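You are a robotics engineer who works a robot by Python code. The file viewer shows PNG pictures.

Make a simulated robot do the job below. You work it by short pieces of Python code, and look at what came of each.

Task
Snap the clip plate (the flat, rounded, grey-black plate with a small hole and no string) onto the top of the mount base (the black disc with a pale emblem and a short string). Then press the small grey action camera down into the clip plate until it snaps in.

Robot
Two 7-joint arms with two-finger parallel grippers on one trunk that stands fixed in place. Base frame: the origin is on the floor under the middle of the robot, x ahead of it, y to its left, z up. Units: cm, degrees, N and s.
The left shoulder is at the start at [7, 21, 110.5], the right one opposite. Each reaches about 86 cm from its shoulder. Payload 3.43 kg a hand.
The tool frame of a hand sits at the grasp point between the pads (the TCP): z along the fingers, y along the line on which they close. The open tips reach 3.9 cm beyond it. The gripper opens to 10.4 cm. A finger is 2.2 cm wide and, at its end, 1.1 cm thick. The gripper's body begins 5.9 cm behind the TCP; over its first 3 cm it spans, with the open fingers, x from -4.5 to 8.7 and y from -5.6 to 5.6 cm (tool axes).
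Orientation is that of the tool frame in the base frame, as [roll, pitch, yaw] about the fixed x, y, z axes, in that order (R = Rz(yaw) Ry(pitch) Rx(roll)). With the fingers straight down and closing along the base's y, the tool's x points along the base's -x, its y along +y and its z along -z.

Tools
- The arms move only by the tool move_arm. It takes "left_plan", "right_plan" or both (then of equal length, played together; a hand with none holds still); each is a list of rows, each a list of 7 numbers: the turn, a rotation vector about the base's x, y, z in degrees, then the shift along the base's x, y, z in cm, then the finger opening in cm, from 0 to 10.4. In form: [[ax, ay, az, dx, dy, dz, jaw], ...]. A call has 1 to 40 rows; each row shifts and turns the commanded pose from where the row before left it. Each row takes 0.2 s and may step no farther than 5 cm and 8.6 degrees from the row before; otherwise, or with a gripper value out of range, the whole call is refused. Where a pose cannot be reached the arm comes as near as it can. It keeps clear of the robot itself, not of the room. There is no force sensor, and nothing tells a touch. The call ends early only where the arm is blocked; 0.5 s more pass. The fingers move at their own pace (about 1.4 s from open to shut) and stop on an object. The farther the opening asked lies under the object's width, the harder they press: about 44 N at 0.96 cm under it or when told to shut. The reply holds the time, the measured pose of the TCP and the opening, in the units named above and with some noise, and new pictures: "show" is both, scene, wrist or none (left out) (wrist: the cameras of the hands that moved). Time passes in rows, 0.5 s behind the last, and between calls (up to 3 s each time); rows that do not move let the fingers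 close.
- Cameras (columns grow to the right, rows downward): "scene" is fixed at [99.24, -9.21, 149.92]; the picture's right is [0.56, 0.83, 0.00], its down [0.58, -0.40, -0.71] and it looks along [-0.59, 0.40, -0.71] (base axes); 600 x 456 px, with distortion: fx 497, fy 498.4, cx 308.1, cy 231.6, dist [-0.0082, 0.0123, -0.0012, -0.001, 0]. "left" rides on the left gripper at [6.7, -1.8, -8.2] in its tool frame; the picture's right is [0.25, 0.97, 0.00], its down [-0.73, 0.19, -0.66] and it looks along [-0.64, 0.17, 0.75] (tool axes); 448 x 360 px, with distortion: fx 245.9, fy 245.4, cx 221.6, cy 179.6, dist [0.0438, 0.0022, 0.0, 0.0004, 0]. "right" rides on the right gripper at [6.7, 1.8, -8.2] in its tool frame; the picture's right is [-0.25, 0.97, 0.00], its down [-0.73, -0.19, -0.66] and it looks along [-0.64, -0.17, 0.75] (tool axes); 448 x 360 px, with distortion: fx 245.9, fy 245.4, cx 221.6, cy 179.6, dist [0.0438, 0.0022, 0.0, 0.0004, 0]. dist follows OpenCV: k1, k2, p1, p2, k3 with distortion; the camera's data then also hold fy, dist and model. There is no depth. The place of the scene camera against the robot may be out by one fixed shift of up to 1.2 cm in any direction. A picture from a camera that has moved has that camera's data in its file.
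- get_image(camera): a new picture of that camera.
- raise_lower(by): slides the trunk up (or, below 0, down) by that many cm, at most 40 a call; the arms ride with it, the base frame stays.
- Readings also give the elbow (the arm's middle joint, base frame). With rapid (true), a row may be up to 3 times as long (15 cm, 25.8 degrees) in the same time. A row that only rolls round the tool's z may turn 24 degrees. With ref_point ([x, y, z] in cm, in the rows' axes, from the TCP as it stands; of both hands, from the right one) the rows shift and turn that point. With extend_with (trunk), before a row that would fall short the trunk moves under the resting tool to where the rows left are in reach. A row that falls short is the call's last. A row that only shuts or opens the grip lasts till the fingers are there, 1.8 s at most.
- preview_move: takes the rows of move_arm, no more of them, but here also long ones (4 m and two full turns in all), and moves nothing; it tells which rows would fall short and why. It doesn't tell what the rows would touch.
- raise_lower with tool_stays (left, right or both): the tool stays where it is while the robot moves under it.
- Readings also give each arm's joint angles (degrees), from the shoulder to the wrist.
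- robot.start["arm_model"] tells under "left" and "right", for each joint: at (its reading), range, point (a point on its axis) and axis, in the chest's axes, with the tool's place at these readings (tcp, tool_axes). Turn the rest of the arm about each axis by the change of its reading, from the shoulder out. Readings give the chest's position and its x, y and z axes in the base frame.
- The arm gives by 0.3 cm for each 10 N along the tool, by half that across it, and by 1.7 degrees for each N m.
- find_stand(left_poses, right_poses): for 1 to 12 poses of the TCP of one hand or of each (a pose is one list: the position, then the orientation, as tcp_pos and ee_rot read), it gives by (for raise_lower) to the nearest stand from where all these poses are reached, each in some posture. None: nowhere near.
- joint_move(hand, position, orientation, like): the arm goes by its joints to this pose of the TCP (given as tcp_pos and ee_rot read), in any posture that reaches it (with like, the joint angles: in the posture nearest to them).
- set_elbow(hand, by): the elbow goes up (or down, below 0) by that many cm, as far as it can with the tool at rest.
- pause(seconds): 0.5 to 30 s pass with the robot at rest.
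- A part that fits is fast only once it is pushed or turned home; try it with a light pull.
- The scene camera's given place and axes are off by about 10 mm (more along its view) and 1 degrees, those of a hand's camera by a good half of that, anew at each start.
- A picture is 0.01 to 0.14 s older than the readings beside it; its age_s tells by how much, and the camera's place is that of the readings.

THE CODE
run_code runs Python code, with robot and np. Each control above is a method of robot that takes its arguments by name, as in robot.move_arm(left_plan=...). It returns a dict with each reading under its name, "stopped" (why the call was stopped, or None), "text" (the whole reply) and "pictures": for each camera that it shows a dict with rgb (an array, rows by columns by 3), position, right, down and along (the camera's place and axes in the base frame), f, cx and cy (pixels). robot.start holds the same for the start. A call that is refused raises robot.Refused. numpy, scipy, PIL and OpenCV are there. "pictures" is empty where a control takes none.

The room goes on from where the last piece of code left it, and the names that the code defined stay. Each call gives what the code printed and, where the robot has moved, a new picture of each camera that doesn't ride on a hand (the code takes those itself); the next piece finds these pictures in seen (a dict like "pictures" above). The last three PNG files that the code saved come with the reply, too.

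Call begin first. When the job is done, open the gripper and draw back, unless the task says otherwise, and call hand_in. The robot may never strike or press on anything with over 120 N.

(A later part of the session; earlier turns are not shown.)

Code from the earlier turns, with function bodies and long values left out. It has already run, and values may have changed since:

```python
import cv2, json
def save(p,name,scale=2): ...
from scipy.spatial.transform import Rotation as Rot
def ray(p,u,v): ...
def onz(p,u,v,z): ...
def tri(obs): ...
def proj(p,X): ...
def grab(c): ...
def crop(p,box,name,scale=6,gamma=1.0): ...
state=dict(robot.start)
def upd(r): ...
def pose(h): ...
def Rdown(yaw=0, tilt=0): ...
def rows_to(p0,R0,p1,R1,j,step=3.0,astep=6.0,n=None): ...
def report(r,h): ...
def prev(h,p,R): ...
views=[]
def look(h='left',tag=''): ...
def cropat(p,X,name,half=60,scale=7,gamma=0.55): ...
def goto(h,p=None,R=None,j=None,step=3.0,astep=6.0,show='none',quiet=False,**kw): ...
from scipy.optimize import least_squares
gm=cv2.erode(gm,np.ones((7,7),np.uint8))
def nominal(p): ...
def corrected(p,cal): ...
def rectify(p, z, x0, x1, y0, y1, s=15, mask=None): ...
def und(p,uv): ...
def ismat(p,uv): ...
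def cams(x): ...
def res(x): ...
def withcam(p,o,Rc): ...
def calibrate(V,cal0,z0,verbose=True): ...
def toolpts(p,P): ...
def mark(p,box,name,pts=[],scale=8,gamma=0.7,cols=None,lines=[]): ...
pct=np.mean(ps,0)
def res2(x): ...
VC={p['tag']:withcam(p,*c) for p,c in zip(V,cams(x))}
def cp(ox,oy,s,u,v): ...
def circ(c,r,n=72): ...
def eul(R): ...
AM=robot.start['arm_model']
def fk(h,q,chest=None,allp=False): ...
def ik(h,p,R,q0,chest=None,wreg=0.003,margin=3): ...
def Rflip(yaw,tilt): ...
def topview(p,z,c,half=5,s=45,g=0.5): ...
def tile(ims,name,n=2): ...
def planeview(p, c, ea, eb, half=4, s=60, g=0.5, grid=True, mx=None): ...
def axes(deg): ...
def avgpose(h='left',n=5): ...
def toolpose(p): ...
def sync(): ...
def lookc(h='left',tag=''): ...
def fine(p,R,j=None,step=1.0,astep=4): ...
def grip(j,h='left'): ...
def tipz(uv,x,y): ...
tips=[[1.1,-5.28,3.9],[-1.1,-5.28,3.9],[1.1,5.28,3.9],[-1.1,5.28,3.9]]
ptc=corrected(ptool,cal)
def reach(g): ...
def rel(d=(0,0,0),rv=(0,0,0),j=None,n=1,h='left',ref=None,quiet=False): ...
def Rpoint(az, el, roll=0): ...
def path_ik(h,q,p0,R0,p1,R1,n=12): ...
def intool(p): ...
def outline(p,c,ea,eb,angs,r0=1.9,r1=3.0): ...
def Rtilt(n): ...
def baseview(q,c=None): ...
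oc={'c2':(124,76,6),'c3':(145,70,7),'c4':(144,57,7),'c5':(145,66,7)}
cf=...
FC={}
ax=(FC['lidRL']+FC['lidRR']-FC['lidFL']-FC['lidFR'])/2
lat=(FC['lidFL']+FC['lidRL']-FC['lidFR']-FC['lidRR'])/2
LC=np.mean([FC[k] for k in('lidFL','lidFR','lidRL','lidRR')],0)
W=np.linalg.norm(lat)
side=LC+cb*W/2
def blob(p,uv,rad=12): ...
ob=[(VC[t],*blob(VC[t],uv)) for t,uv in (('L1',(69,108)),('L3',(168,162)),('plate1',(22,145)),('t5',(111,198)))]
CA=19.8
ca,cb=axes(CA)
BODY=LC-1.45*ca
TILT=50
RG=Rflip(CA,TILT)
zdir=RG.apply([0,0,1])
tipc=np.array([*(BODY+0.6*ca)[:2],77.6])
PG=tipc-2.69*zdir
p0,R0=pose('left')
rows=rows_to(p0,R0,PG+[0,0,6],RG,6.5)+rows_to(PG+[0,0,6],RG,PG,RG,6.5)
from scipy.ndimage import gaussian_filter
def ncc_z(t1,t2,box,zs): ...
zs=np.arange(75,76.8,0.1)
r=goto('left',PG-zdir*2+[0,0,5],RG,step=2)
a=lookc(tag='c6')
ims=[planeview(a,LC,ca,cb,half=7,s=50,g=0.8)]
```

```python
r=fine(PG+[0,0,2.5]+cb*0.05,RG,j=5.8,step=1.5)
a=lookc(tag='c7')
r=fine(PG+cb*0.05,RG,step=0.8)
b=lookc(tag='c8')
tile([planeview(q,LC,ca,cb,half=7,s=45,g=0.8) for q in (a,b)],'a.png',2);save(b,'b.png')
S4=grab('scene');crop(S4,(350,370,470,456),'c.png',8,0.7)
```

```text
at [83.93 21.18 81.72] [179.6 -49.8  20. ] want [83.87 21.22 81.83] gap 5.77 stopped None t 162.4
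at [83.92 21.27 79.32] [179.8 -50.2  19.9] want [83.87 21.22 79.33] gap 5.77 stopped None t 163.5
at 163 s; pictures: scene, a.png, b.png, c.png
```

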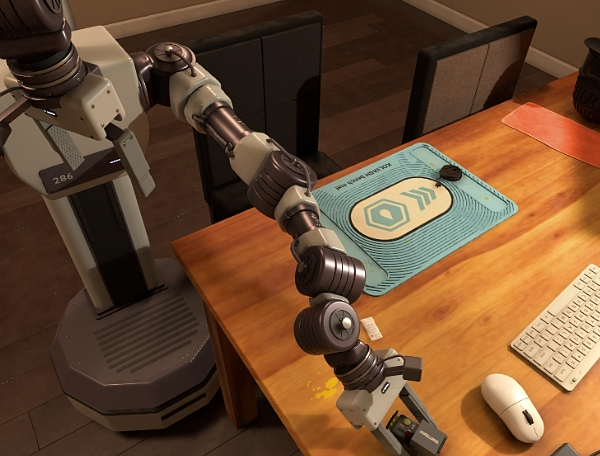

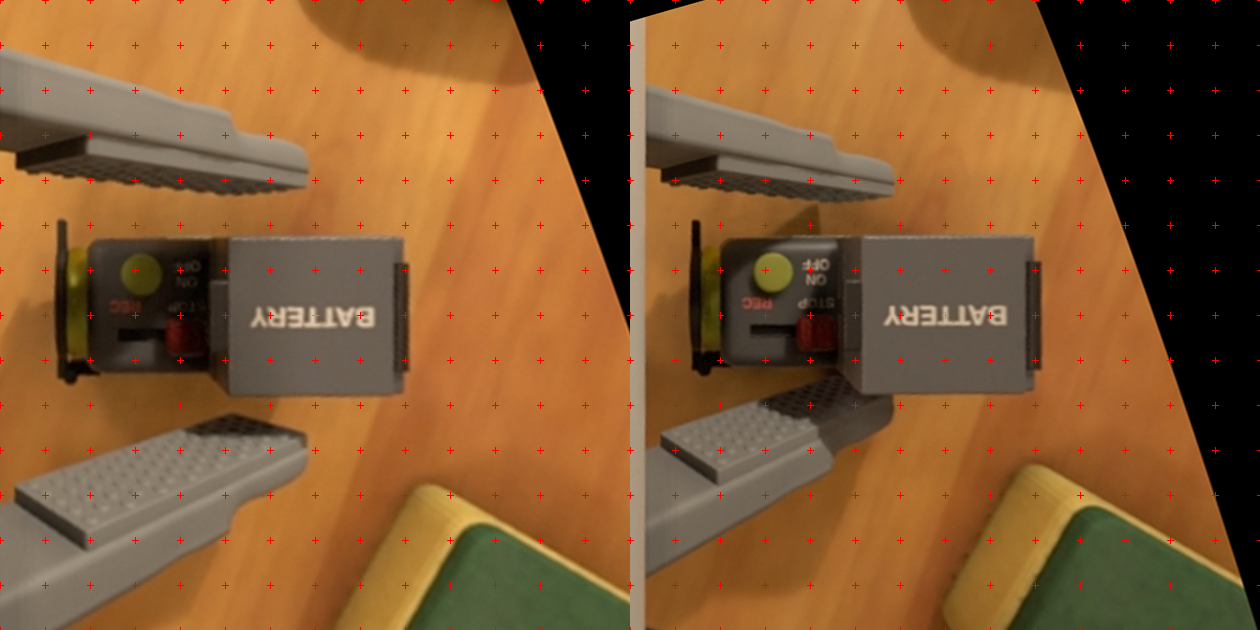

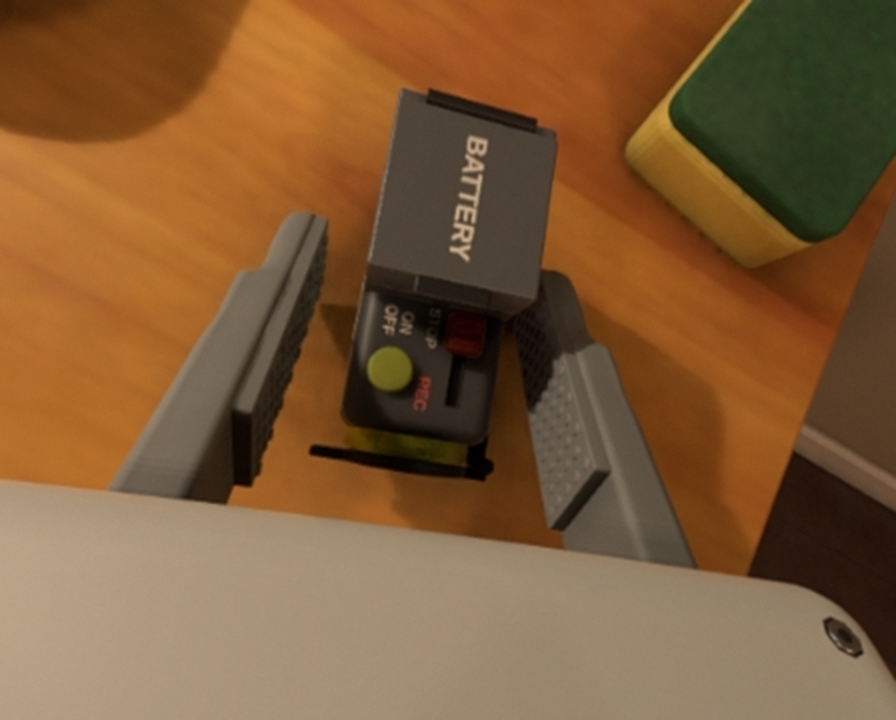

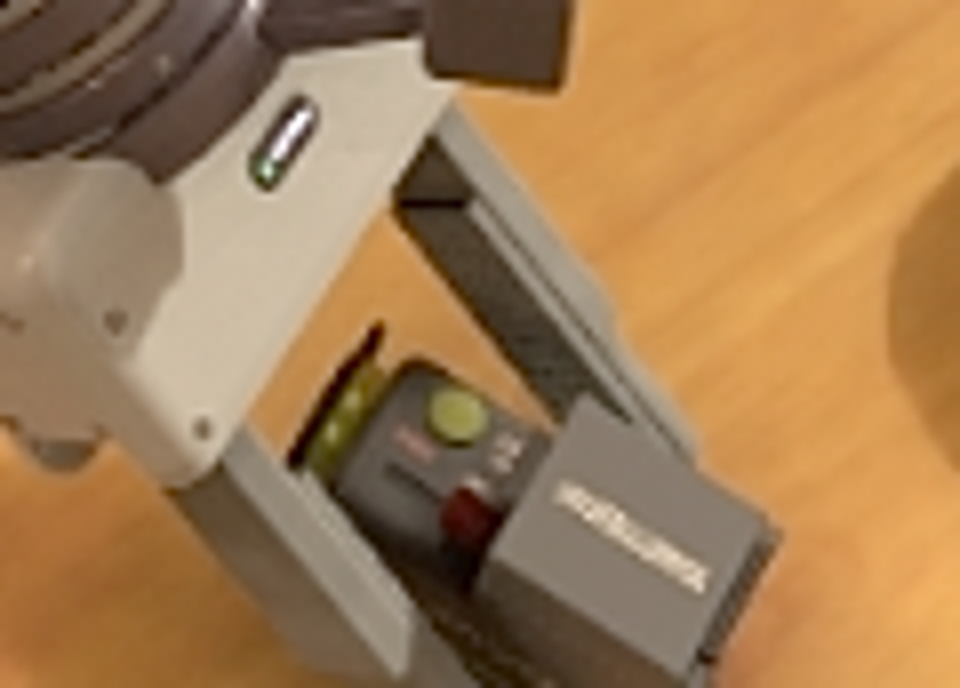

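```python
grip(4.2)
grip(2.4)
a=lookc(tag='c9');print(a['tcp'],eul(a['R']))
R_grasp=a['R'];P_grasp=a['tcp']
r=rel(np.array([0,0,3])-ca*0.5,n=4)
b=lookc(tag='c10')
r=rel(np.array([0,0,7])-ca*4,n=4)
c=lookc(tag='c11')
tile([mark(q,(130,30,320,260),None,scale=3,gamma=0.7) for q in (VC['c8'],a,b,c)],'a.png')
```

```text
gap 4.18 None
gap 3.59 None
[83.86 21.12 79.36] [179.77421416577192, -49.986569399664575, 20.139118342999318]
left pos [83.35, 21.05, 82.34] rot [180.0, -50.0, 20.2] gap 3.59 stopped None t 167.2
left pos [79.56, 19.6, 89.25] rot [-179.9, -50.0, 20.1] gap 3.59 stopped None t 168.5
at 169 s; pictures: scene, a.png
```

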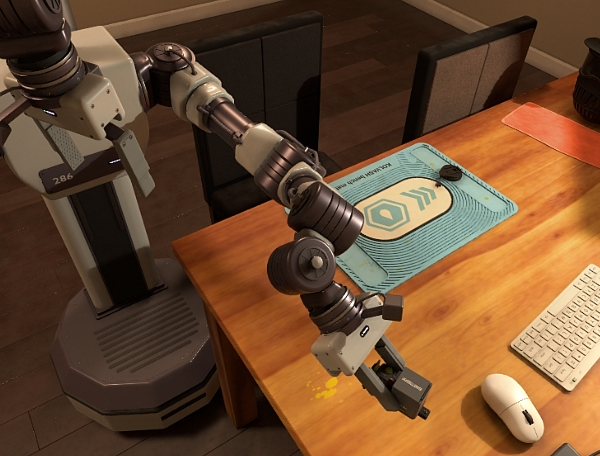

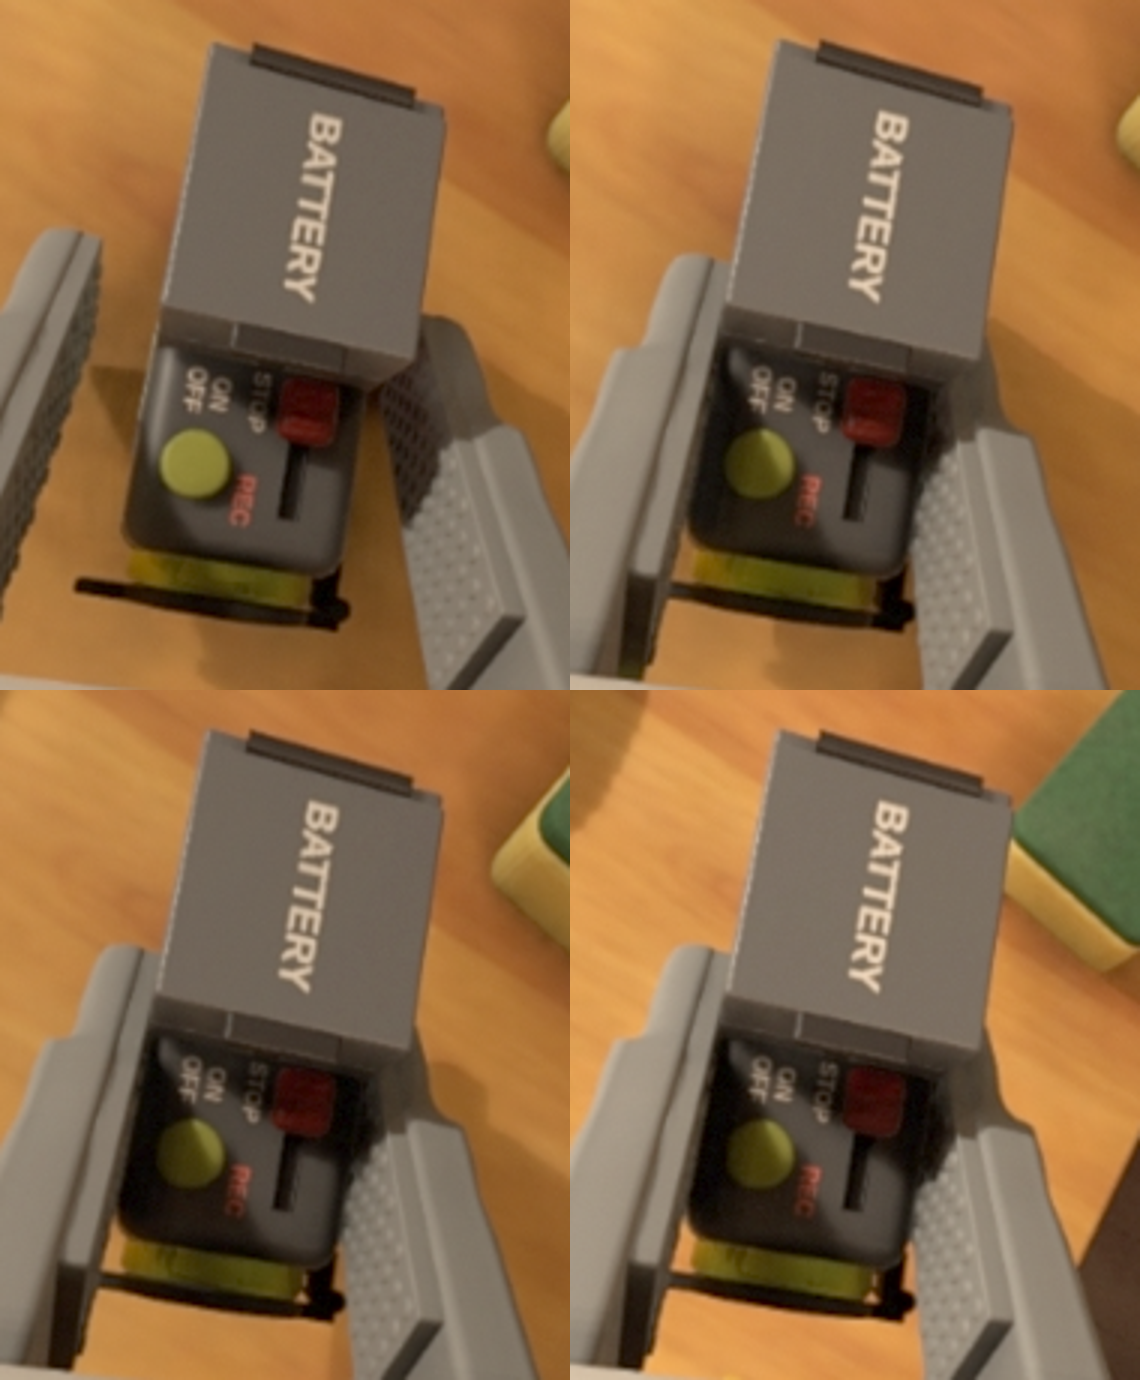

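```python
r=goto('left',[70,24,100],Rflip(10,50))
r=upd(robot.raise_lower(by=10));report(r,'left')
r=goto('left',[60,26,107],Rflip(0,55));print(state['left_joint angles'],state['left_elbow'])
print(state['right_tcp_pos'],state['right_joint angles'],state['chest position'])
p0,R0=pose('right')
w1=(np.array([54,2,102]),Rdown(90,50));w2=(np.array([59,10,97]),Rdown(80,85));w3=(np.array([61,20,97]),Rdown(80,85))
rows=rows_to(p0,R0,*w1,10.4,4.5,8)+rows_to(*w1,*w2,10.4,4.5,8)+rows_to(*w2,*w3,10.4,4.5,8)
print(len(rows),robot.preview_move(right_plan=rows)['text'])
```

```text
left pos [70.11, 23.99, 100.0] rot [179.9, -50.5, 10.4] gap 3.59 stopped None t 170.1
left pos [70.03, 23.97, 109.88] rot [179.9, -50.4, 10.1] gap 3.59 stopped None t 172.0
left pos [62.27, 25.41, 107.63] rot [179.8, -54.2, 2.6] gap 3.59 stopped None t 173.2
!! err 2.43 2.6
time: 173.2
left_tcp_pos: [62.27, 25.41, 107.63]
left_ee_rot: [179.8, -54.2, 2.6]
left_finger_gap: 3.59
left_joint angles: [57.3, -14.1, 29.1, 115.9, -38.0, -115.4, -172.8]
left_elbow: [37.79, 13.84, 94.22]
left hand out of reach, approached as far as the arm can: row 4 (row 4: joint 6, 7 at its end (1 is at the shoulder); short by 2.4 cm and 2.0 degrees)
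right_tcp_pos: [46.18, -2.11, 124.27]
right_ee_rot: [-179.7, 10.3, -60.2]
right_finger_gap: 10.39
right_joint angles: [156.7, -4.2, -137.9, 68.6, -64.9, 87.2, 35.7]
right_elbow: [22.93, -16.45, 142.1]
left joints allow a turn about the tool's z of: [0.0, -360.0]
trunk travel left (down, up): [-60.0, 34.0]
chest position: [0.39, 0.12, 110.62]
chest axes: [[1.0, 0.0, -0.0044], [0.0, 1.0, -0.0005], [0.0044, 0.0005, 1.0]]
[57.3, -14.1, 29.1, 115.9, -38.0, -115.4, -172.8] [37.79, 13.84, 94.22]
[46.18, -2.11, 124.27] [156.7, -4.2, -137.9, 68.6, -64.9, 87.2, 35.7] [0.39, 0.12, 110.62]
15 every row is in reach
at 173 s; pictures: scene
```

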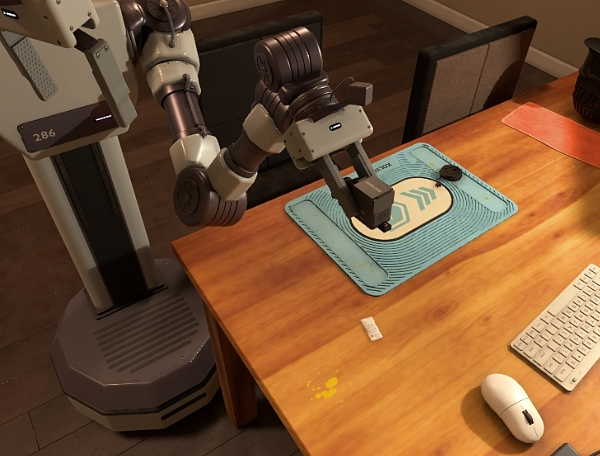

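```python
p0,R0=pose('left');q=np.array(state['left_joint angles'])
def selfmotion(p,R,q,j,vals):
    for v in vals:
        rg=np.array(AM['left']['range'])
        def f(qq):
            P,Rw=fk('left',qq);return np.r_[P-p,(Rw*R.inv()).as_rotvec(degrees=True)*0.3,(qq[j]-v)*0.3]
        s=least_squares(f,np.clip(q,rg[:,0]+.1,rg[:,1]-.1),bounds=(rg[:,0],rg[:,1]),max_nfev=60);q=s.x
        print(q.round(),round(np.linalg.norm(s.fun[:6]),2),fk('left',q,allp=True)[2][3].round())
selfmotion(p0,R0,q,2,np.arange(30,-100,-10))
```

```text
[  58.  -14.   30.  115.  -40. -115. -172.] 0.0 [38. 14. 94.]
[  54.   -9.   20.  115.  -29. -114. -172.] 0.48 [37. 17. 92.]
[  52.   -2.   11.  116.  -17. -113. -172.] 1.04 [37. 20. 91.]
[  51.    4.    1.  116.   -6. -113. -172.] 1.62 [37. 24. 91.]
[  51.   11.   -9.  116.    6. -112. -172.] 2.19 [36. 27. 91.]
[  53.   18.  -18.  117.   17. -113. -172.] 2.72 [36. 31. 92.]
[  55.   24.  -28.  117.   29. -113. -172.] 3.2 [36. 34. 94.]
[  59.   29.  -39.  118.   39. -113. -172.] 3.61 [36. 36. 96.]
[  64.   33.  -49.  119.   49. -114. -172.] 3.95 [36. 38. 99.]
[  69.   37.  -59.  119.   58. -115. -172.] 4.23 [ 36.  40. 101.]
[  75.   39.  -69.  119.   66. -115. -172.] 4.45 [ 36.  41. 104.]
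[  81.   41.  -79.  120.   74. -115. -172.] 4.63 [ 36.  42. 106.]
[  87.   41.  -89.  120.   82. -115. -172.] 4.79 [ 36.  42. 109.]
at 173 s; pictures: none, as the robot has not moved
```

```python
upT=R_grasp.inv().apply([0,0,1])
def simj(q0,q1,n=9):
    for s in np.linspace(0,1,n):
        P,Rw,pts=fk('left',q0+(q1-q0)*s,allp=True);print('   tcp',P.round(),'elbow',pts[3].round(),'wrist',pts[5].round(),'tilt',round(np.degrees(np.arccos(Rw.apply(upT)[2]))))
q1,e=ik('left',np.array([62,32,106]),Rflip(0,55),[100,55,-76,105,-75,-25,-45]);print(q1.round(),e);simj(q,q1)
for tp in ([78,22,97],[80,24,92]):
    qq,e=path_ik('left',q,p0,R0,tp,Rflip(10,55));print(qq.round(),e)
    selfmotion(np.array(tp),Rflip(10,55),qq,2,np.arange(qq[2],-100,-20))
```

```text
[100.  59. -75. 111. -73. -29. -46.] 0.00038942735025291263
   tcp [ 62.  25. 108.] elbow [38. 14. 94.] wrist [ 46.  25. 119.] tilt 4
   tcp [ 63.  25. 119.] elbow [40. 19. 97.] wrist [ 44.  22. 125.] tilt 24
   tcp [ 63.  22. 128.] elbow [ 41.  24. 100.] wrist [ 43.  19. 128.] tilt 41
   tcp [ 62.  17. 132.] elbow [ 41.  29. 104.] wrist [ 43.  17. 129.] tilt 51
   tcp [ 63.  14. 132.] elbow [ 40.  33. 107.] wrist [ 43.  16. 128.] tilt 54
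   tcp [ 64.  13. 128.] elbow [ 38.  38. 110.] wrist [ 44.  17. 126.] tilt 49
   tcp [ 65.  16. 122.] elbow [ 35.  42. 112.] wrist [ 46.  20. 123.] tilt 38
   tcp [ 65.  23. 114.] elbow [ 32.  46. 114.] wrist [ 46.  26. 121.] tilt 22
   tcp [ 62.  32. 106.] elbow [ 27.  50. 115.] wrist [ 46.  32. 117.] tilt 5
[  57.   13.  -18.   76.  -23.  -76. -134.] 0.0007107582403751571
[  57.   13.  -18.   76.  -23.  -76. -134.] 0.0 [38. 28. 94.]
[ 69.  23. -38.  71. -52. -64. -91.] 0.0 [ 39.  33. 101.]
[ 79.  27. -58.  70. -56. -54. -72.] 0.0 [ 40.  35. 106.]
[ 88.  29. -78.  70. -55. -44. -58.] 0.0 [ 40.  35. 110.]
[ 98.  28. -98.  71. -51. -35. -46.] 0.0 [ 40.  35. 115.]
[  55.   15.  -21.   69.  -16.  -66. -139.] 0.0008603990135958475
[  55.   15.  -21.   69.  -16.  -66. -139.] 0.0 [37. 29. 93.]
[  65.   24.  -41.   66.  -36.  -58. -104.] 0.0 [38. 33. 98.]
[ 74.  28. -61.  64. -42. -49. -83.] 0.0 [ 39.  35. 103.]
[ 84.  29. -81.  64. -43. -41. -67.] 0.0 [ 40.  35. 108.]
at 173 s; pictures: none, as the robot has not moved
```

```python
def st(): print(state['left_joint angles'],state['left_elbow'])
r=goto('left',[70,24,104],Rflip(8,55),step=2);st()
r=goto('left',[77,24,100],Rflip(10,55),step=2);st()
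r=upd(robot.set_elbow(hand='left',by=16));report(r,'left');st()
```

```text
left pos [69.98, 24.1, 103.92] rot [-179.6, -55.1, 7.5] gap 3.59 stopped None t 174.7
[53.6, 0.7, 9.7, 98.7, -41.1, -98.5, -144.7] [37.23, 21.95, 91.69]
left pos [77.06, 24.08, 100.07] rot [179.4, -54.8, 10.4] gap 3.59 stopped None t 176.8
[58.0, 12.6, -10.5, 79.7, -32.8, -80.5, -131.8] [37.88, 28.1, 94.77]
left pos [77.06, 24.03, 100.01] rot [179.4, -54.8, 10.4] gap 3.59 stopped None t 179.0
[88.2, 31.2, -69.7, 73.5, -62.8, -45.8, -59.1] [39.03, 36.88, 110.48]
at 179 s; pictures: scene
```

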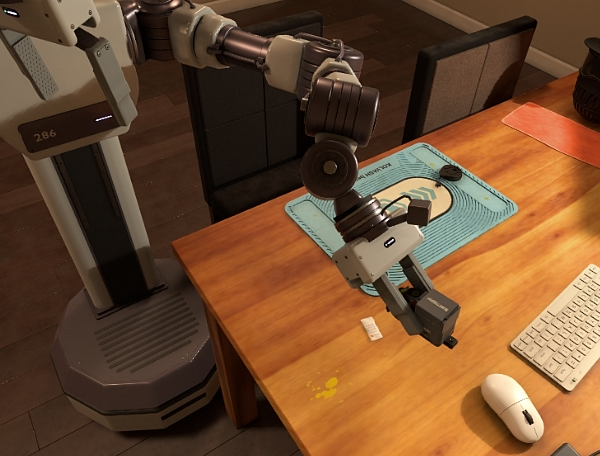

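```python
r=upd(robot.set_elbow(hand='left',by=5));st()
r=goto('left',[70,26,102],Rflip(0,55),step=2);st()
r=goto('left',[63,28,104],Rflip(-5,55),step=2);st()
tl,Rl=sync()
r=goto('right',[54,0,108],Rdown(90,50),astep=7);print(state['right_joint angles'],state['right_elbow'])
r=goto('right',[61,10,95],Rdown(80,85),astep=7);print(state['right_joint angles'],state['right_elbow'])
a=lookc('right','f1');save(a,'a.png')
```

```text
[98.8, 31.5, -90.9, 74.9, -57.7, -35.9, -47.6] [38.48, 37.19, 115.33]
left pos [70.02, 25.91, 102.08] rot [-179.7, -55.0, 0.0] gap 3.59 stopped None t 181.5
[100.9, 45.4, -87.8, 96.3, -60.8, -32.8, -48.5] [33.75, 44.2, 115.79]
left pos [62.95, 28.04, 104.04] rot [179.8, -55.1, -5.0] gap 3.59 stopped None t 182.8
[104.5, 56.7, -85.8, 112.4, -64.8, -28.3, -46.0] [28.41, 49.15, 116.08]
right pos [54.04, 0.1, 107.78] rot [-179.9, 49.7, -89.6] gap 10.39 stopped None t 184.8
[107.9, 33.1, -87.2, 94.1, -49.8, 33.0, 82.4] [37.01, -37.87, 120.16]
right pos [60.9, 10.05, 95.14] rot [179.0, 85.1, -101.2] gap 10.39 stopped None t 186.5
[70.2, 24.9, -79.5, 83.3, -12.1, 20.3, 68.6] [38.67, -33.14, 99.57]
at 187 s; pictures: scene, a.png
```

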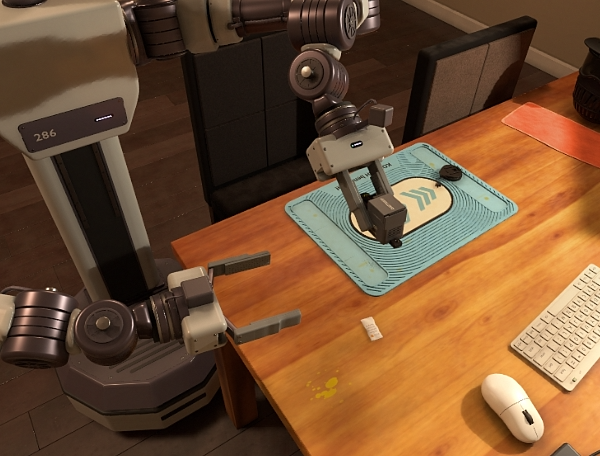

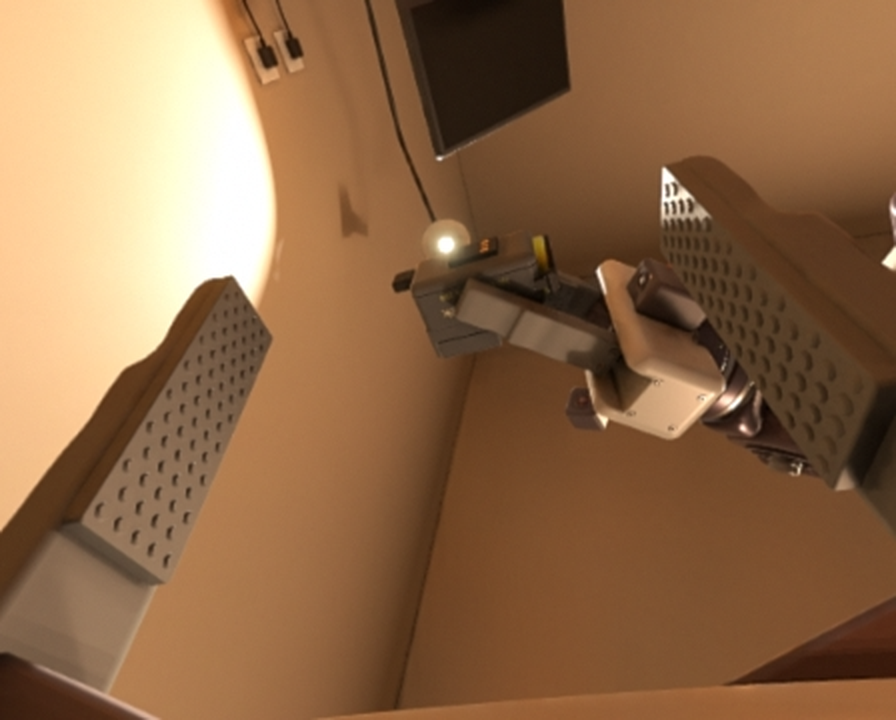

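```python
def pair(tag):
    q=lookc('right',tag); l=lookc('left',tag+'L'); q['lt']=l['tcp'];q['lR']=l['R'];return q
r=goto('right',[64,22,95.5],Rdown(75,88),step=2.5);print(state['right_joint angles'],state['right_elbow'])
a=pair('f2');save(a,'a.png')
cropat(a,a['lt']+a['lR'].apply(R_grasp.inv().apply(np.array([*BODY[:2],77])-P_grasp)),'b.png',75,7,0.55)
```

```text
right pos [63.93, 22.01, 95.57] rot [-175.4, 87.6, -100.6] gap 10.39 stopped None t 188.0
[70.4, 5.9, -79.8, 66.3, -7.4, 14.5, 67.2] [40.46, -21.76, 99.32]
b.png origin 180 113 scale 7
at 188 s; pictures: scene, a.png, b.png
```

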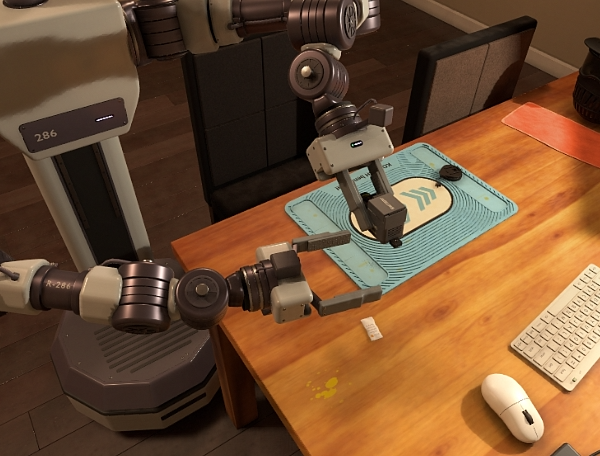

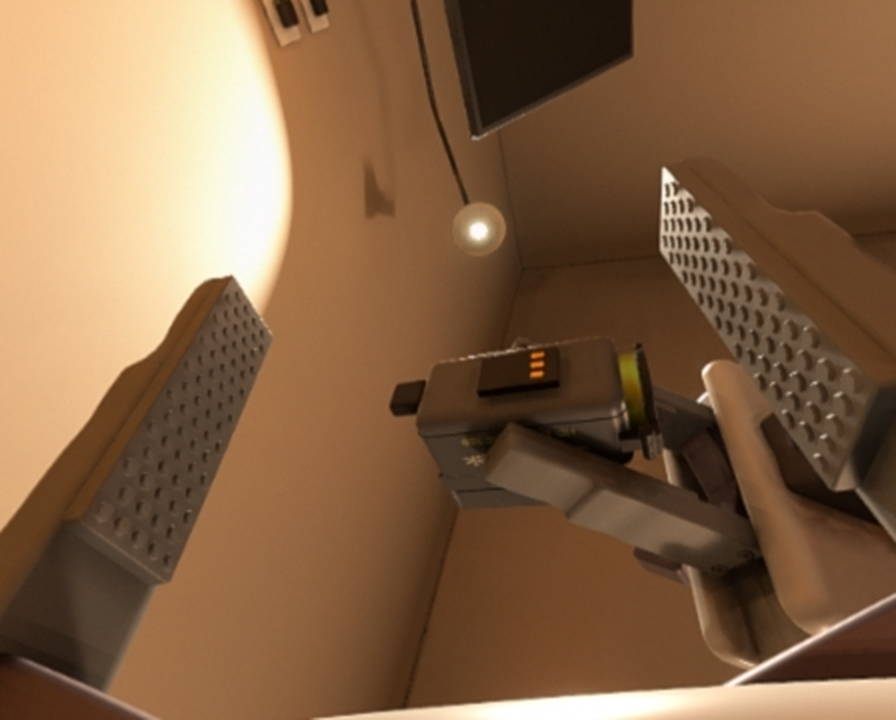

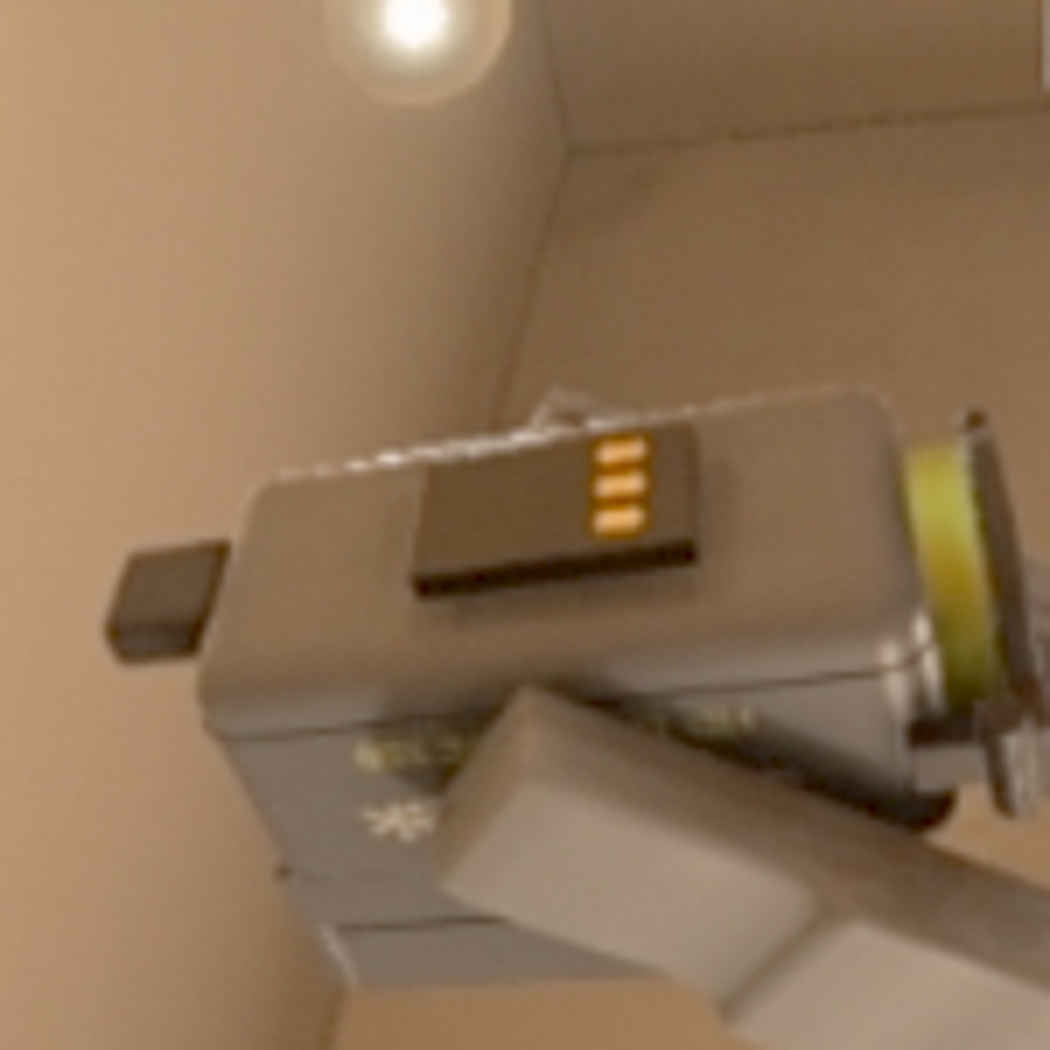

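```python
cropat(VC['c1'],onz(VC['c1'],155,16,78),'c.png',28,16,0.55)
r=goto('right',[61,24,95.5],Rdown(60,100),step=2.5);print(state['right_joint angles'],state['right_elbow'])
b=pair('f3')
footT=R_grasp.inv().apply(np.array([*BODY[:2],76.3])-P_grasp)
cropat(b,b['lt']+b['lR'].apply(footT),'a.png',75,7,0.55)
r=goto('right',[66,18,97.5],Rdown(85,75),step=2.5);print(state['right_joint angles'],state['right_elbow'])
c=pair('f4')
cropat(c,c['lt']+c['lR'].apply(footT),'b.png',75,7,0.55)
```

```text
c.png origin 127 0 scale 16
right pos [61.09, 23.85, 95.38] rot [0.5, 80.2, 60.9] gap 10.39 stopped None t 189.2
[57.4, 3.1, -77.5, 76.7, 12.3, -2.5, 54.7] [37.24, -19.83, 91.88]
a.png origin 149 97 scale 7
right pos [66.14, 18.06, 97.52] rot [179.4, 75.4, -95.6] gap 10.39 stopped None t 190.8
[83.0, 5.7, -85.0, 54.0, -22.3, 32.7, 70.1] [42.32, -21.37, 106.23]
b.png origin 190 83 scale 7
at 191 s; pictures: scene, c.png, a.png, b.png
```

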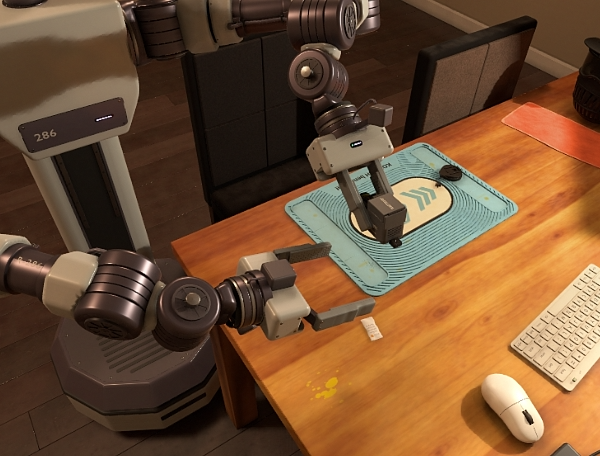

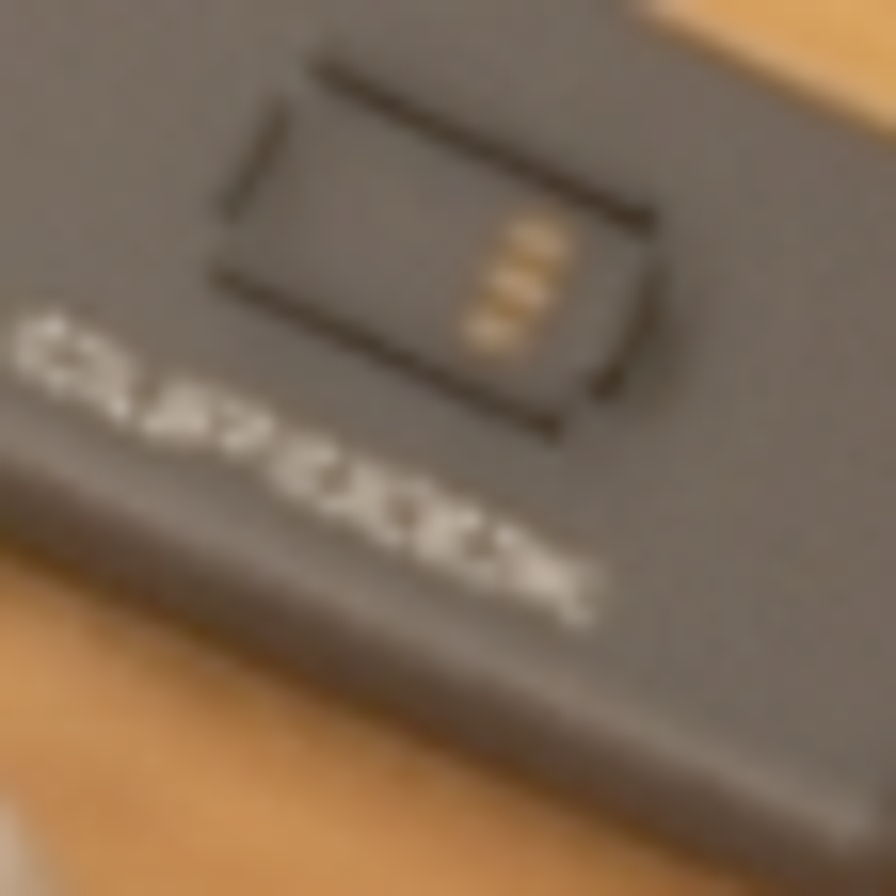

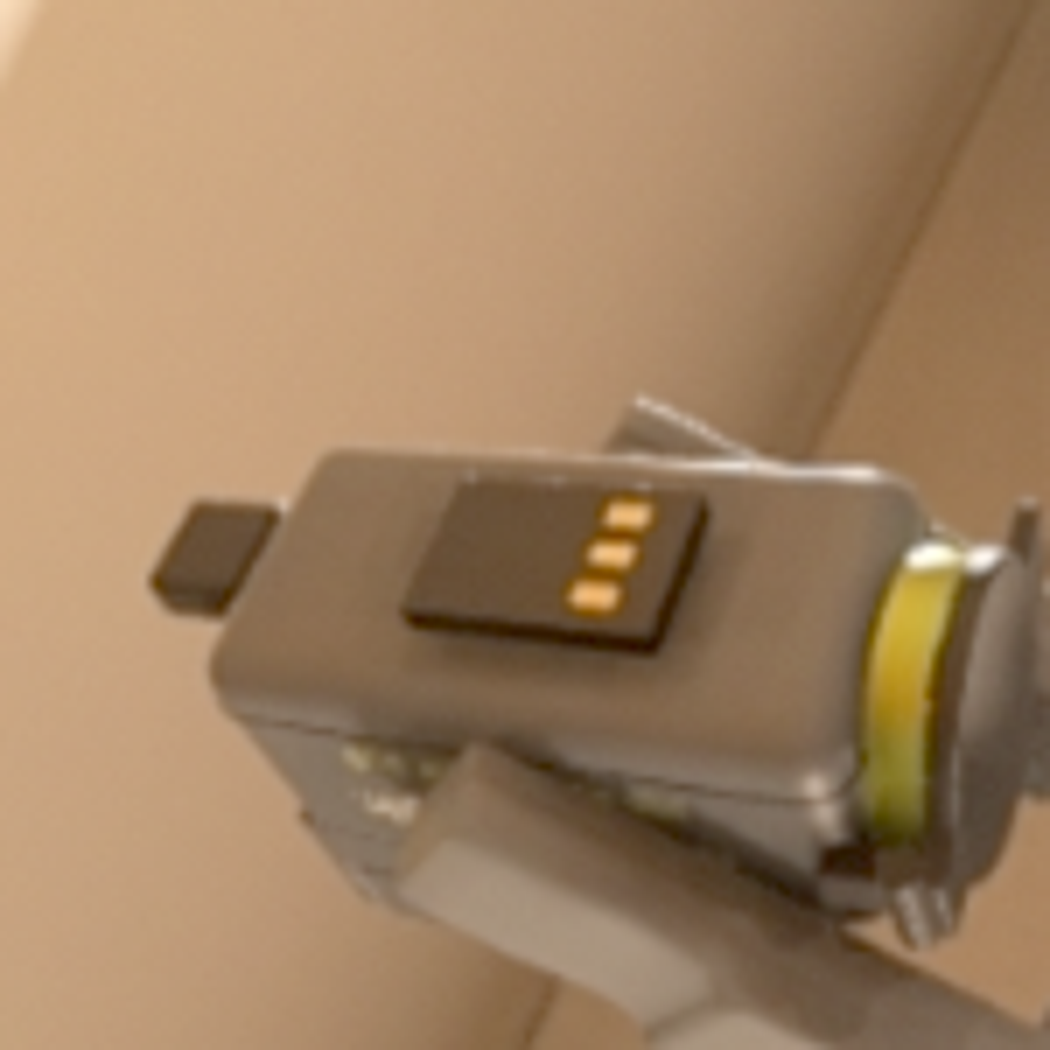

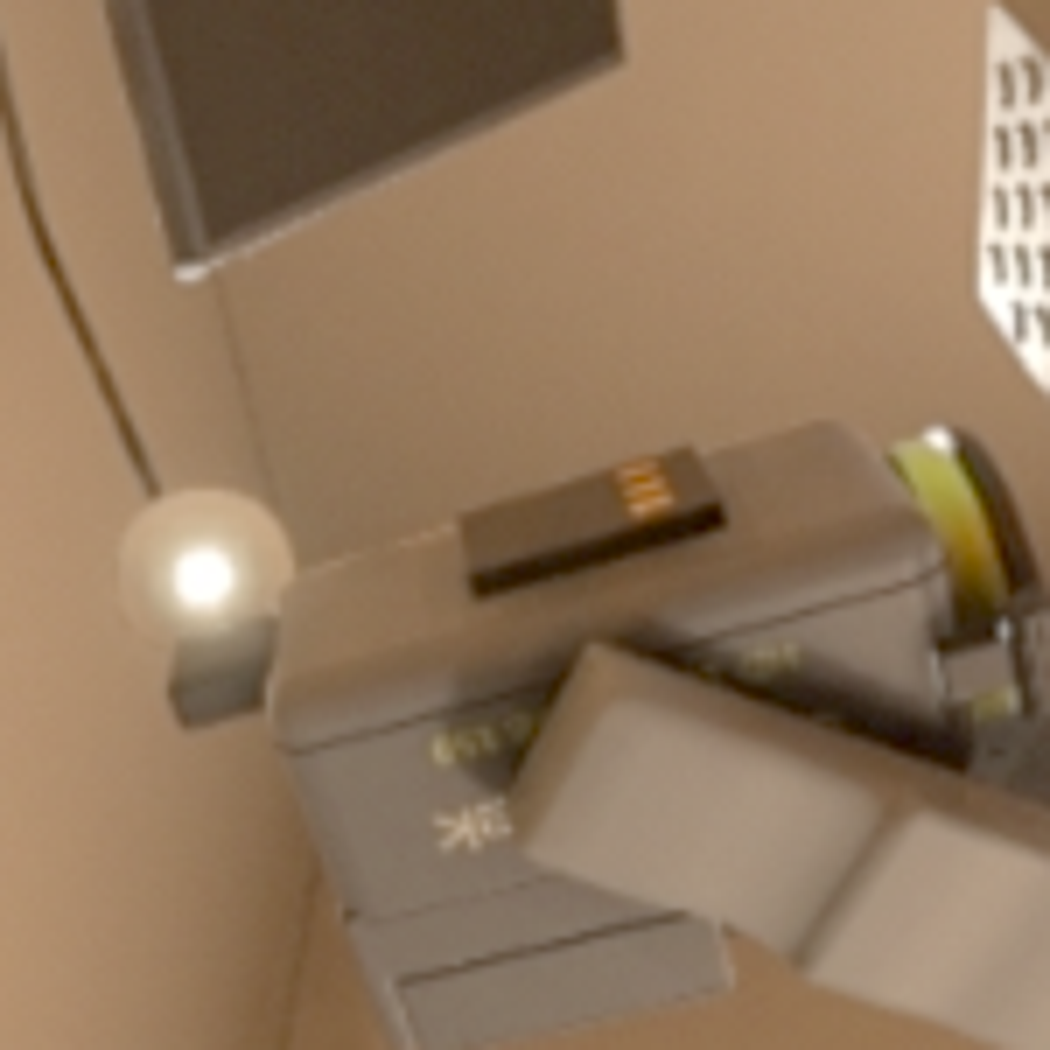

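```python
mark(VC['f4'],(215,135,345,250),'a.png',scale=8,gamma=0.55)
tile([mark(VC['f3'],(90,125,150,185),None,scale=8,gamma=0.7),mark(VC['f2'],(315,70,375,130),None,scale=8,gamma=0.7)],'b.png')
mark(VC['c11'],(165,35,295,165),'c.png',scale=8,gamma=0.7)
```

```text
at 191 s; pictures: a.png, b.png, c.png
```

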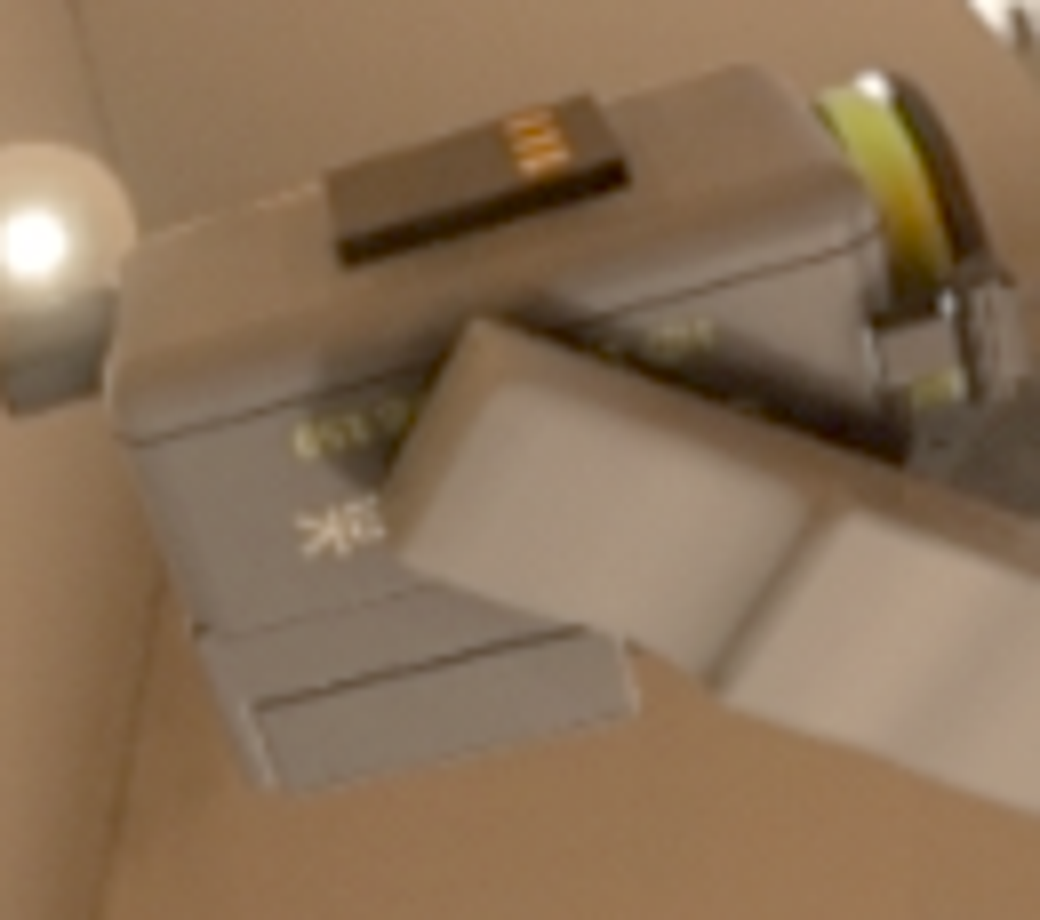

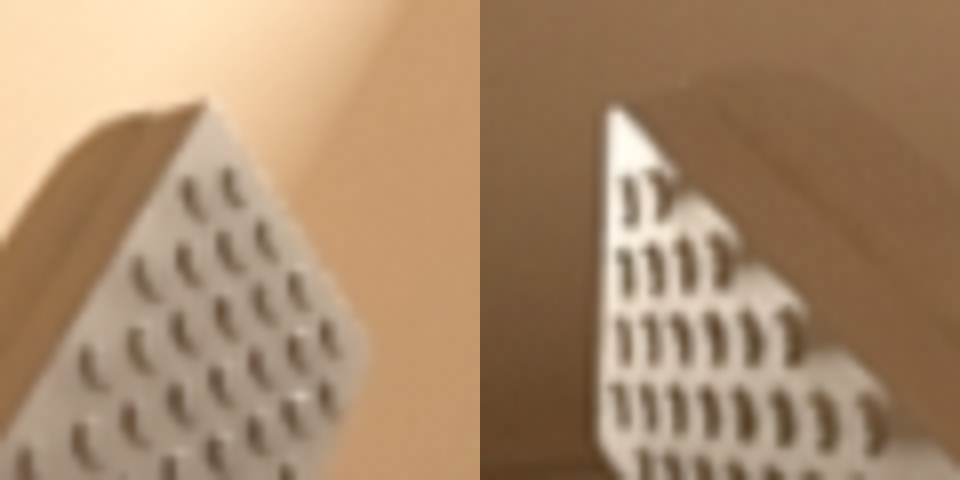

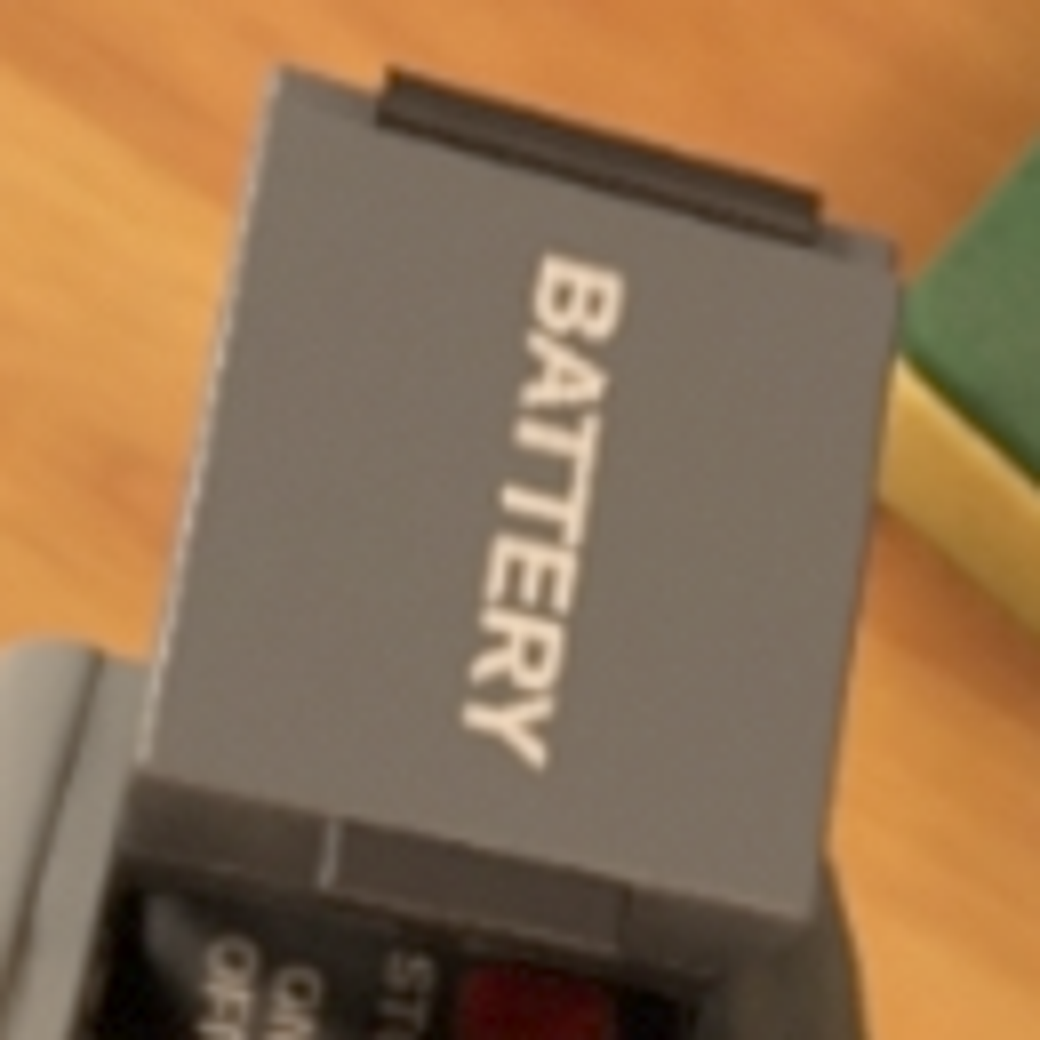

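```python
t50=np.radians(50.0)
fwdT=np.array([np.cos(t50),0,np.sin(t50)]);upT=np.array([np.sin(t50),0,-np.cos(t50)]);latT=np.cross(upT,fwdT)
MO=np.stack([fwdT,latT,upT],1)   # object axes (fwd=toward rear, lat=left, up) in tool
lidpx={'RL':(274,62),'RR':(905,252),'FL':(136,768),'FR':(818,920)}
LID={}
for k,uv in lidpx.items():
    o,d_=ray(ptc,*cp(165,35,8,*uv));o=MO.T@o;d_=MO.T@d_;LID[k]=o+d_*(2.2-o[2])/d_[2];print(k,LID[k])
# right camera nominal in its tool
RV=[p for p in views if p['hand']=='right']
Rcr=Rot.concatenate([p['R'].inv()*Rot.from_matrix(nominal(p)[1]) for p in RV]).mean().as_matrix();pcr=np.array([pct[0],-pct[1],pct[2]])
prt=withcam(RV[0],pcr,Rcr)
tipsR=np.array([cp(90,125,8,205,98),cp(90,125,8,372,355),cp(315,70,8,612-480,102),cp(315,70,8,598-480,440)])
of={'f2':(180,113,7),'f3':(149,97,7),'f4':(215,135,8)}
# foot bottom corners: near-rear, near-front, far-front, far-rear ; foot top near-rear, near-front; contacts near, mid, far
ob={'f2':dict(nr=(412,577),nf=(694,542),ff=(692,424),fr=(427,464),tr=(420,598),tf=(695,563),c1=(620,519),c2=(621,485),c3=(622,451),sr=(222,738),sf=(905,668),lr=(357,990)),
    'f3':dict(nr=(403,608),nf=(655,638),ff=(706,492),fr=(463,478),tr=(412,628),tf=(660,654),c1=(594,598),c2=(612,554),c3=(627,515),sr=(240,717),sf=(815,802)),
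    'f4':dict(nr=(337,241),nf=(624,156),ff=(590,93),fr=(325,171),tr=(346,268),tf=(632,184),c2=(537,143),sr=(130,446),sf=(860,240),lr=(278,795),lf=(640,709),pt=(476,314))}
def modelpts(z):
    s0,hl,hw,hb,ht,sc,cw,sr,sf,hs,b0=z
    w=(LID['RL'][1]-LID['RR'][1]+LID['FL'][1]-LID['FR'][1])/4; bc=np.mean([v[1] for v in LID.values()])
    b0=bc+b0
    gapz=reach(3.59)
    return dict(nr=[s0+hl,b0-hw,hb],nf=[s0-hl,b0-hw,hb],ff=[s0-hl,b0+hw,hb],fr=[s0+hl,b0+hw,hb],tr=[s0+hl,b0-hw,ht],tf=[s0-hl,b0-hw,ht],
      c1=[sc,b0-cw,hb],c2=[sc,b0,hb],c3=[sc,b0+cw,hb],sr=[sr,bc-w,hs],sf=[sf,bc-w,hs],lr=LID['RR'],lf=LID['FR'],pt=MO.T@np.array([-1.1,1.88*np.sign(-latT[1]),gapz+0.05]))
def camO(t,calR,dv):
    q=corrected(VC[t],calR);o,Rc=nominal(q);Ri=MO.T@q['lR'].inv().as_matrix()
    Rn=Rot.from_rotvec(dv[3:],degrees=True).as_matrix()
    return withcam(q,Rn@(Ri@(o-q['lt']))+dv[:3],Rn@Ri@Rc)
def rf(z):
    M=modelpts(z[:11]);calR=z[11:17];rs=[]
    for k,t in enumerate(ob):
        dv=z[17+6*k:23+6*k];q=camO(t,calR,dv)
        ks=list(ob[t]);rs.append(((proj(q,[M[n] for n in ks])-np.array([cp(*of[t],*ob[t][n]) for n in ks]))/0.5).ravel())
        rs+= [dv[:3]/0.15,dv[3:]/0.5]
    rs+=[((proj(corrected(prt,calR),tips)-tipsR)/0.7).ravel(),calR[:3]/0.8,calR[3:]/0.5,[z[10]/0.05]]
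    return np.concatenate(rs)
z0=np.r_[1.45,1.4,0.9,-3.4,-3.1,0.8,0.55,4.7,-1.8,-2.4,0,np.zeros(24)]
sf_=least_squares(rf,z0,loss='soft_l1');zz=sf_.x
print(dict(zip('s0 hl hw hb ht sc cw sr sf hs b0'.split(),zz[:11].round(2))));print(zz[11:17]);print(zz[17:].reshape(3,6));print(np.median(abs(sf_.fun)),abs(sf_.fun).max())
print(np.sqrt(np.diag(np.linalg.inv(sf_.jac.T@sf_.jac)))[:11])
```

```text
RL [4.86 1.73 2.2 ]
RR [ 4.8  -1.76  2.2 ]
FL [1.02 1.74 2.2 ]
FR [ 1.01 -1.81  2.2 ]
{'s0': np.float64(1.11), 'hl': np.float64(1.38), 'hw': np.float64(0.88), 'hb': np.float64(-3.3), 'ht': np.float64(-3.0), 'sc': np.float64(0.43), 'cw': np.float64(0.52), 'sr': np.float64(4.78), 'sf': np.float64(-1.9), 'hs': np.float64(-2.23), 'b0': np.float64(0.01)}
[ 0.09 -0.26  1.12  0.11 -0.07  0.43]
[[-0.    0.09  0.03 -0.21 -0.04  0.13]
 [ 0.   -0.01 -0.02  0.19  0.25  0.16]
 [ 0.14 -0.05  0.05 -0.11  0.19 -0.03]]
0.3206362509591125 2.9287205251596333
[0.03 0.01 0.02 0.04 0.04 0.04 0.03 0.05 0.04 0.04 0.04]
at 191 s; pictures: none, as the robot has not moved
```

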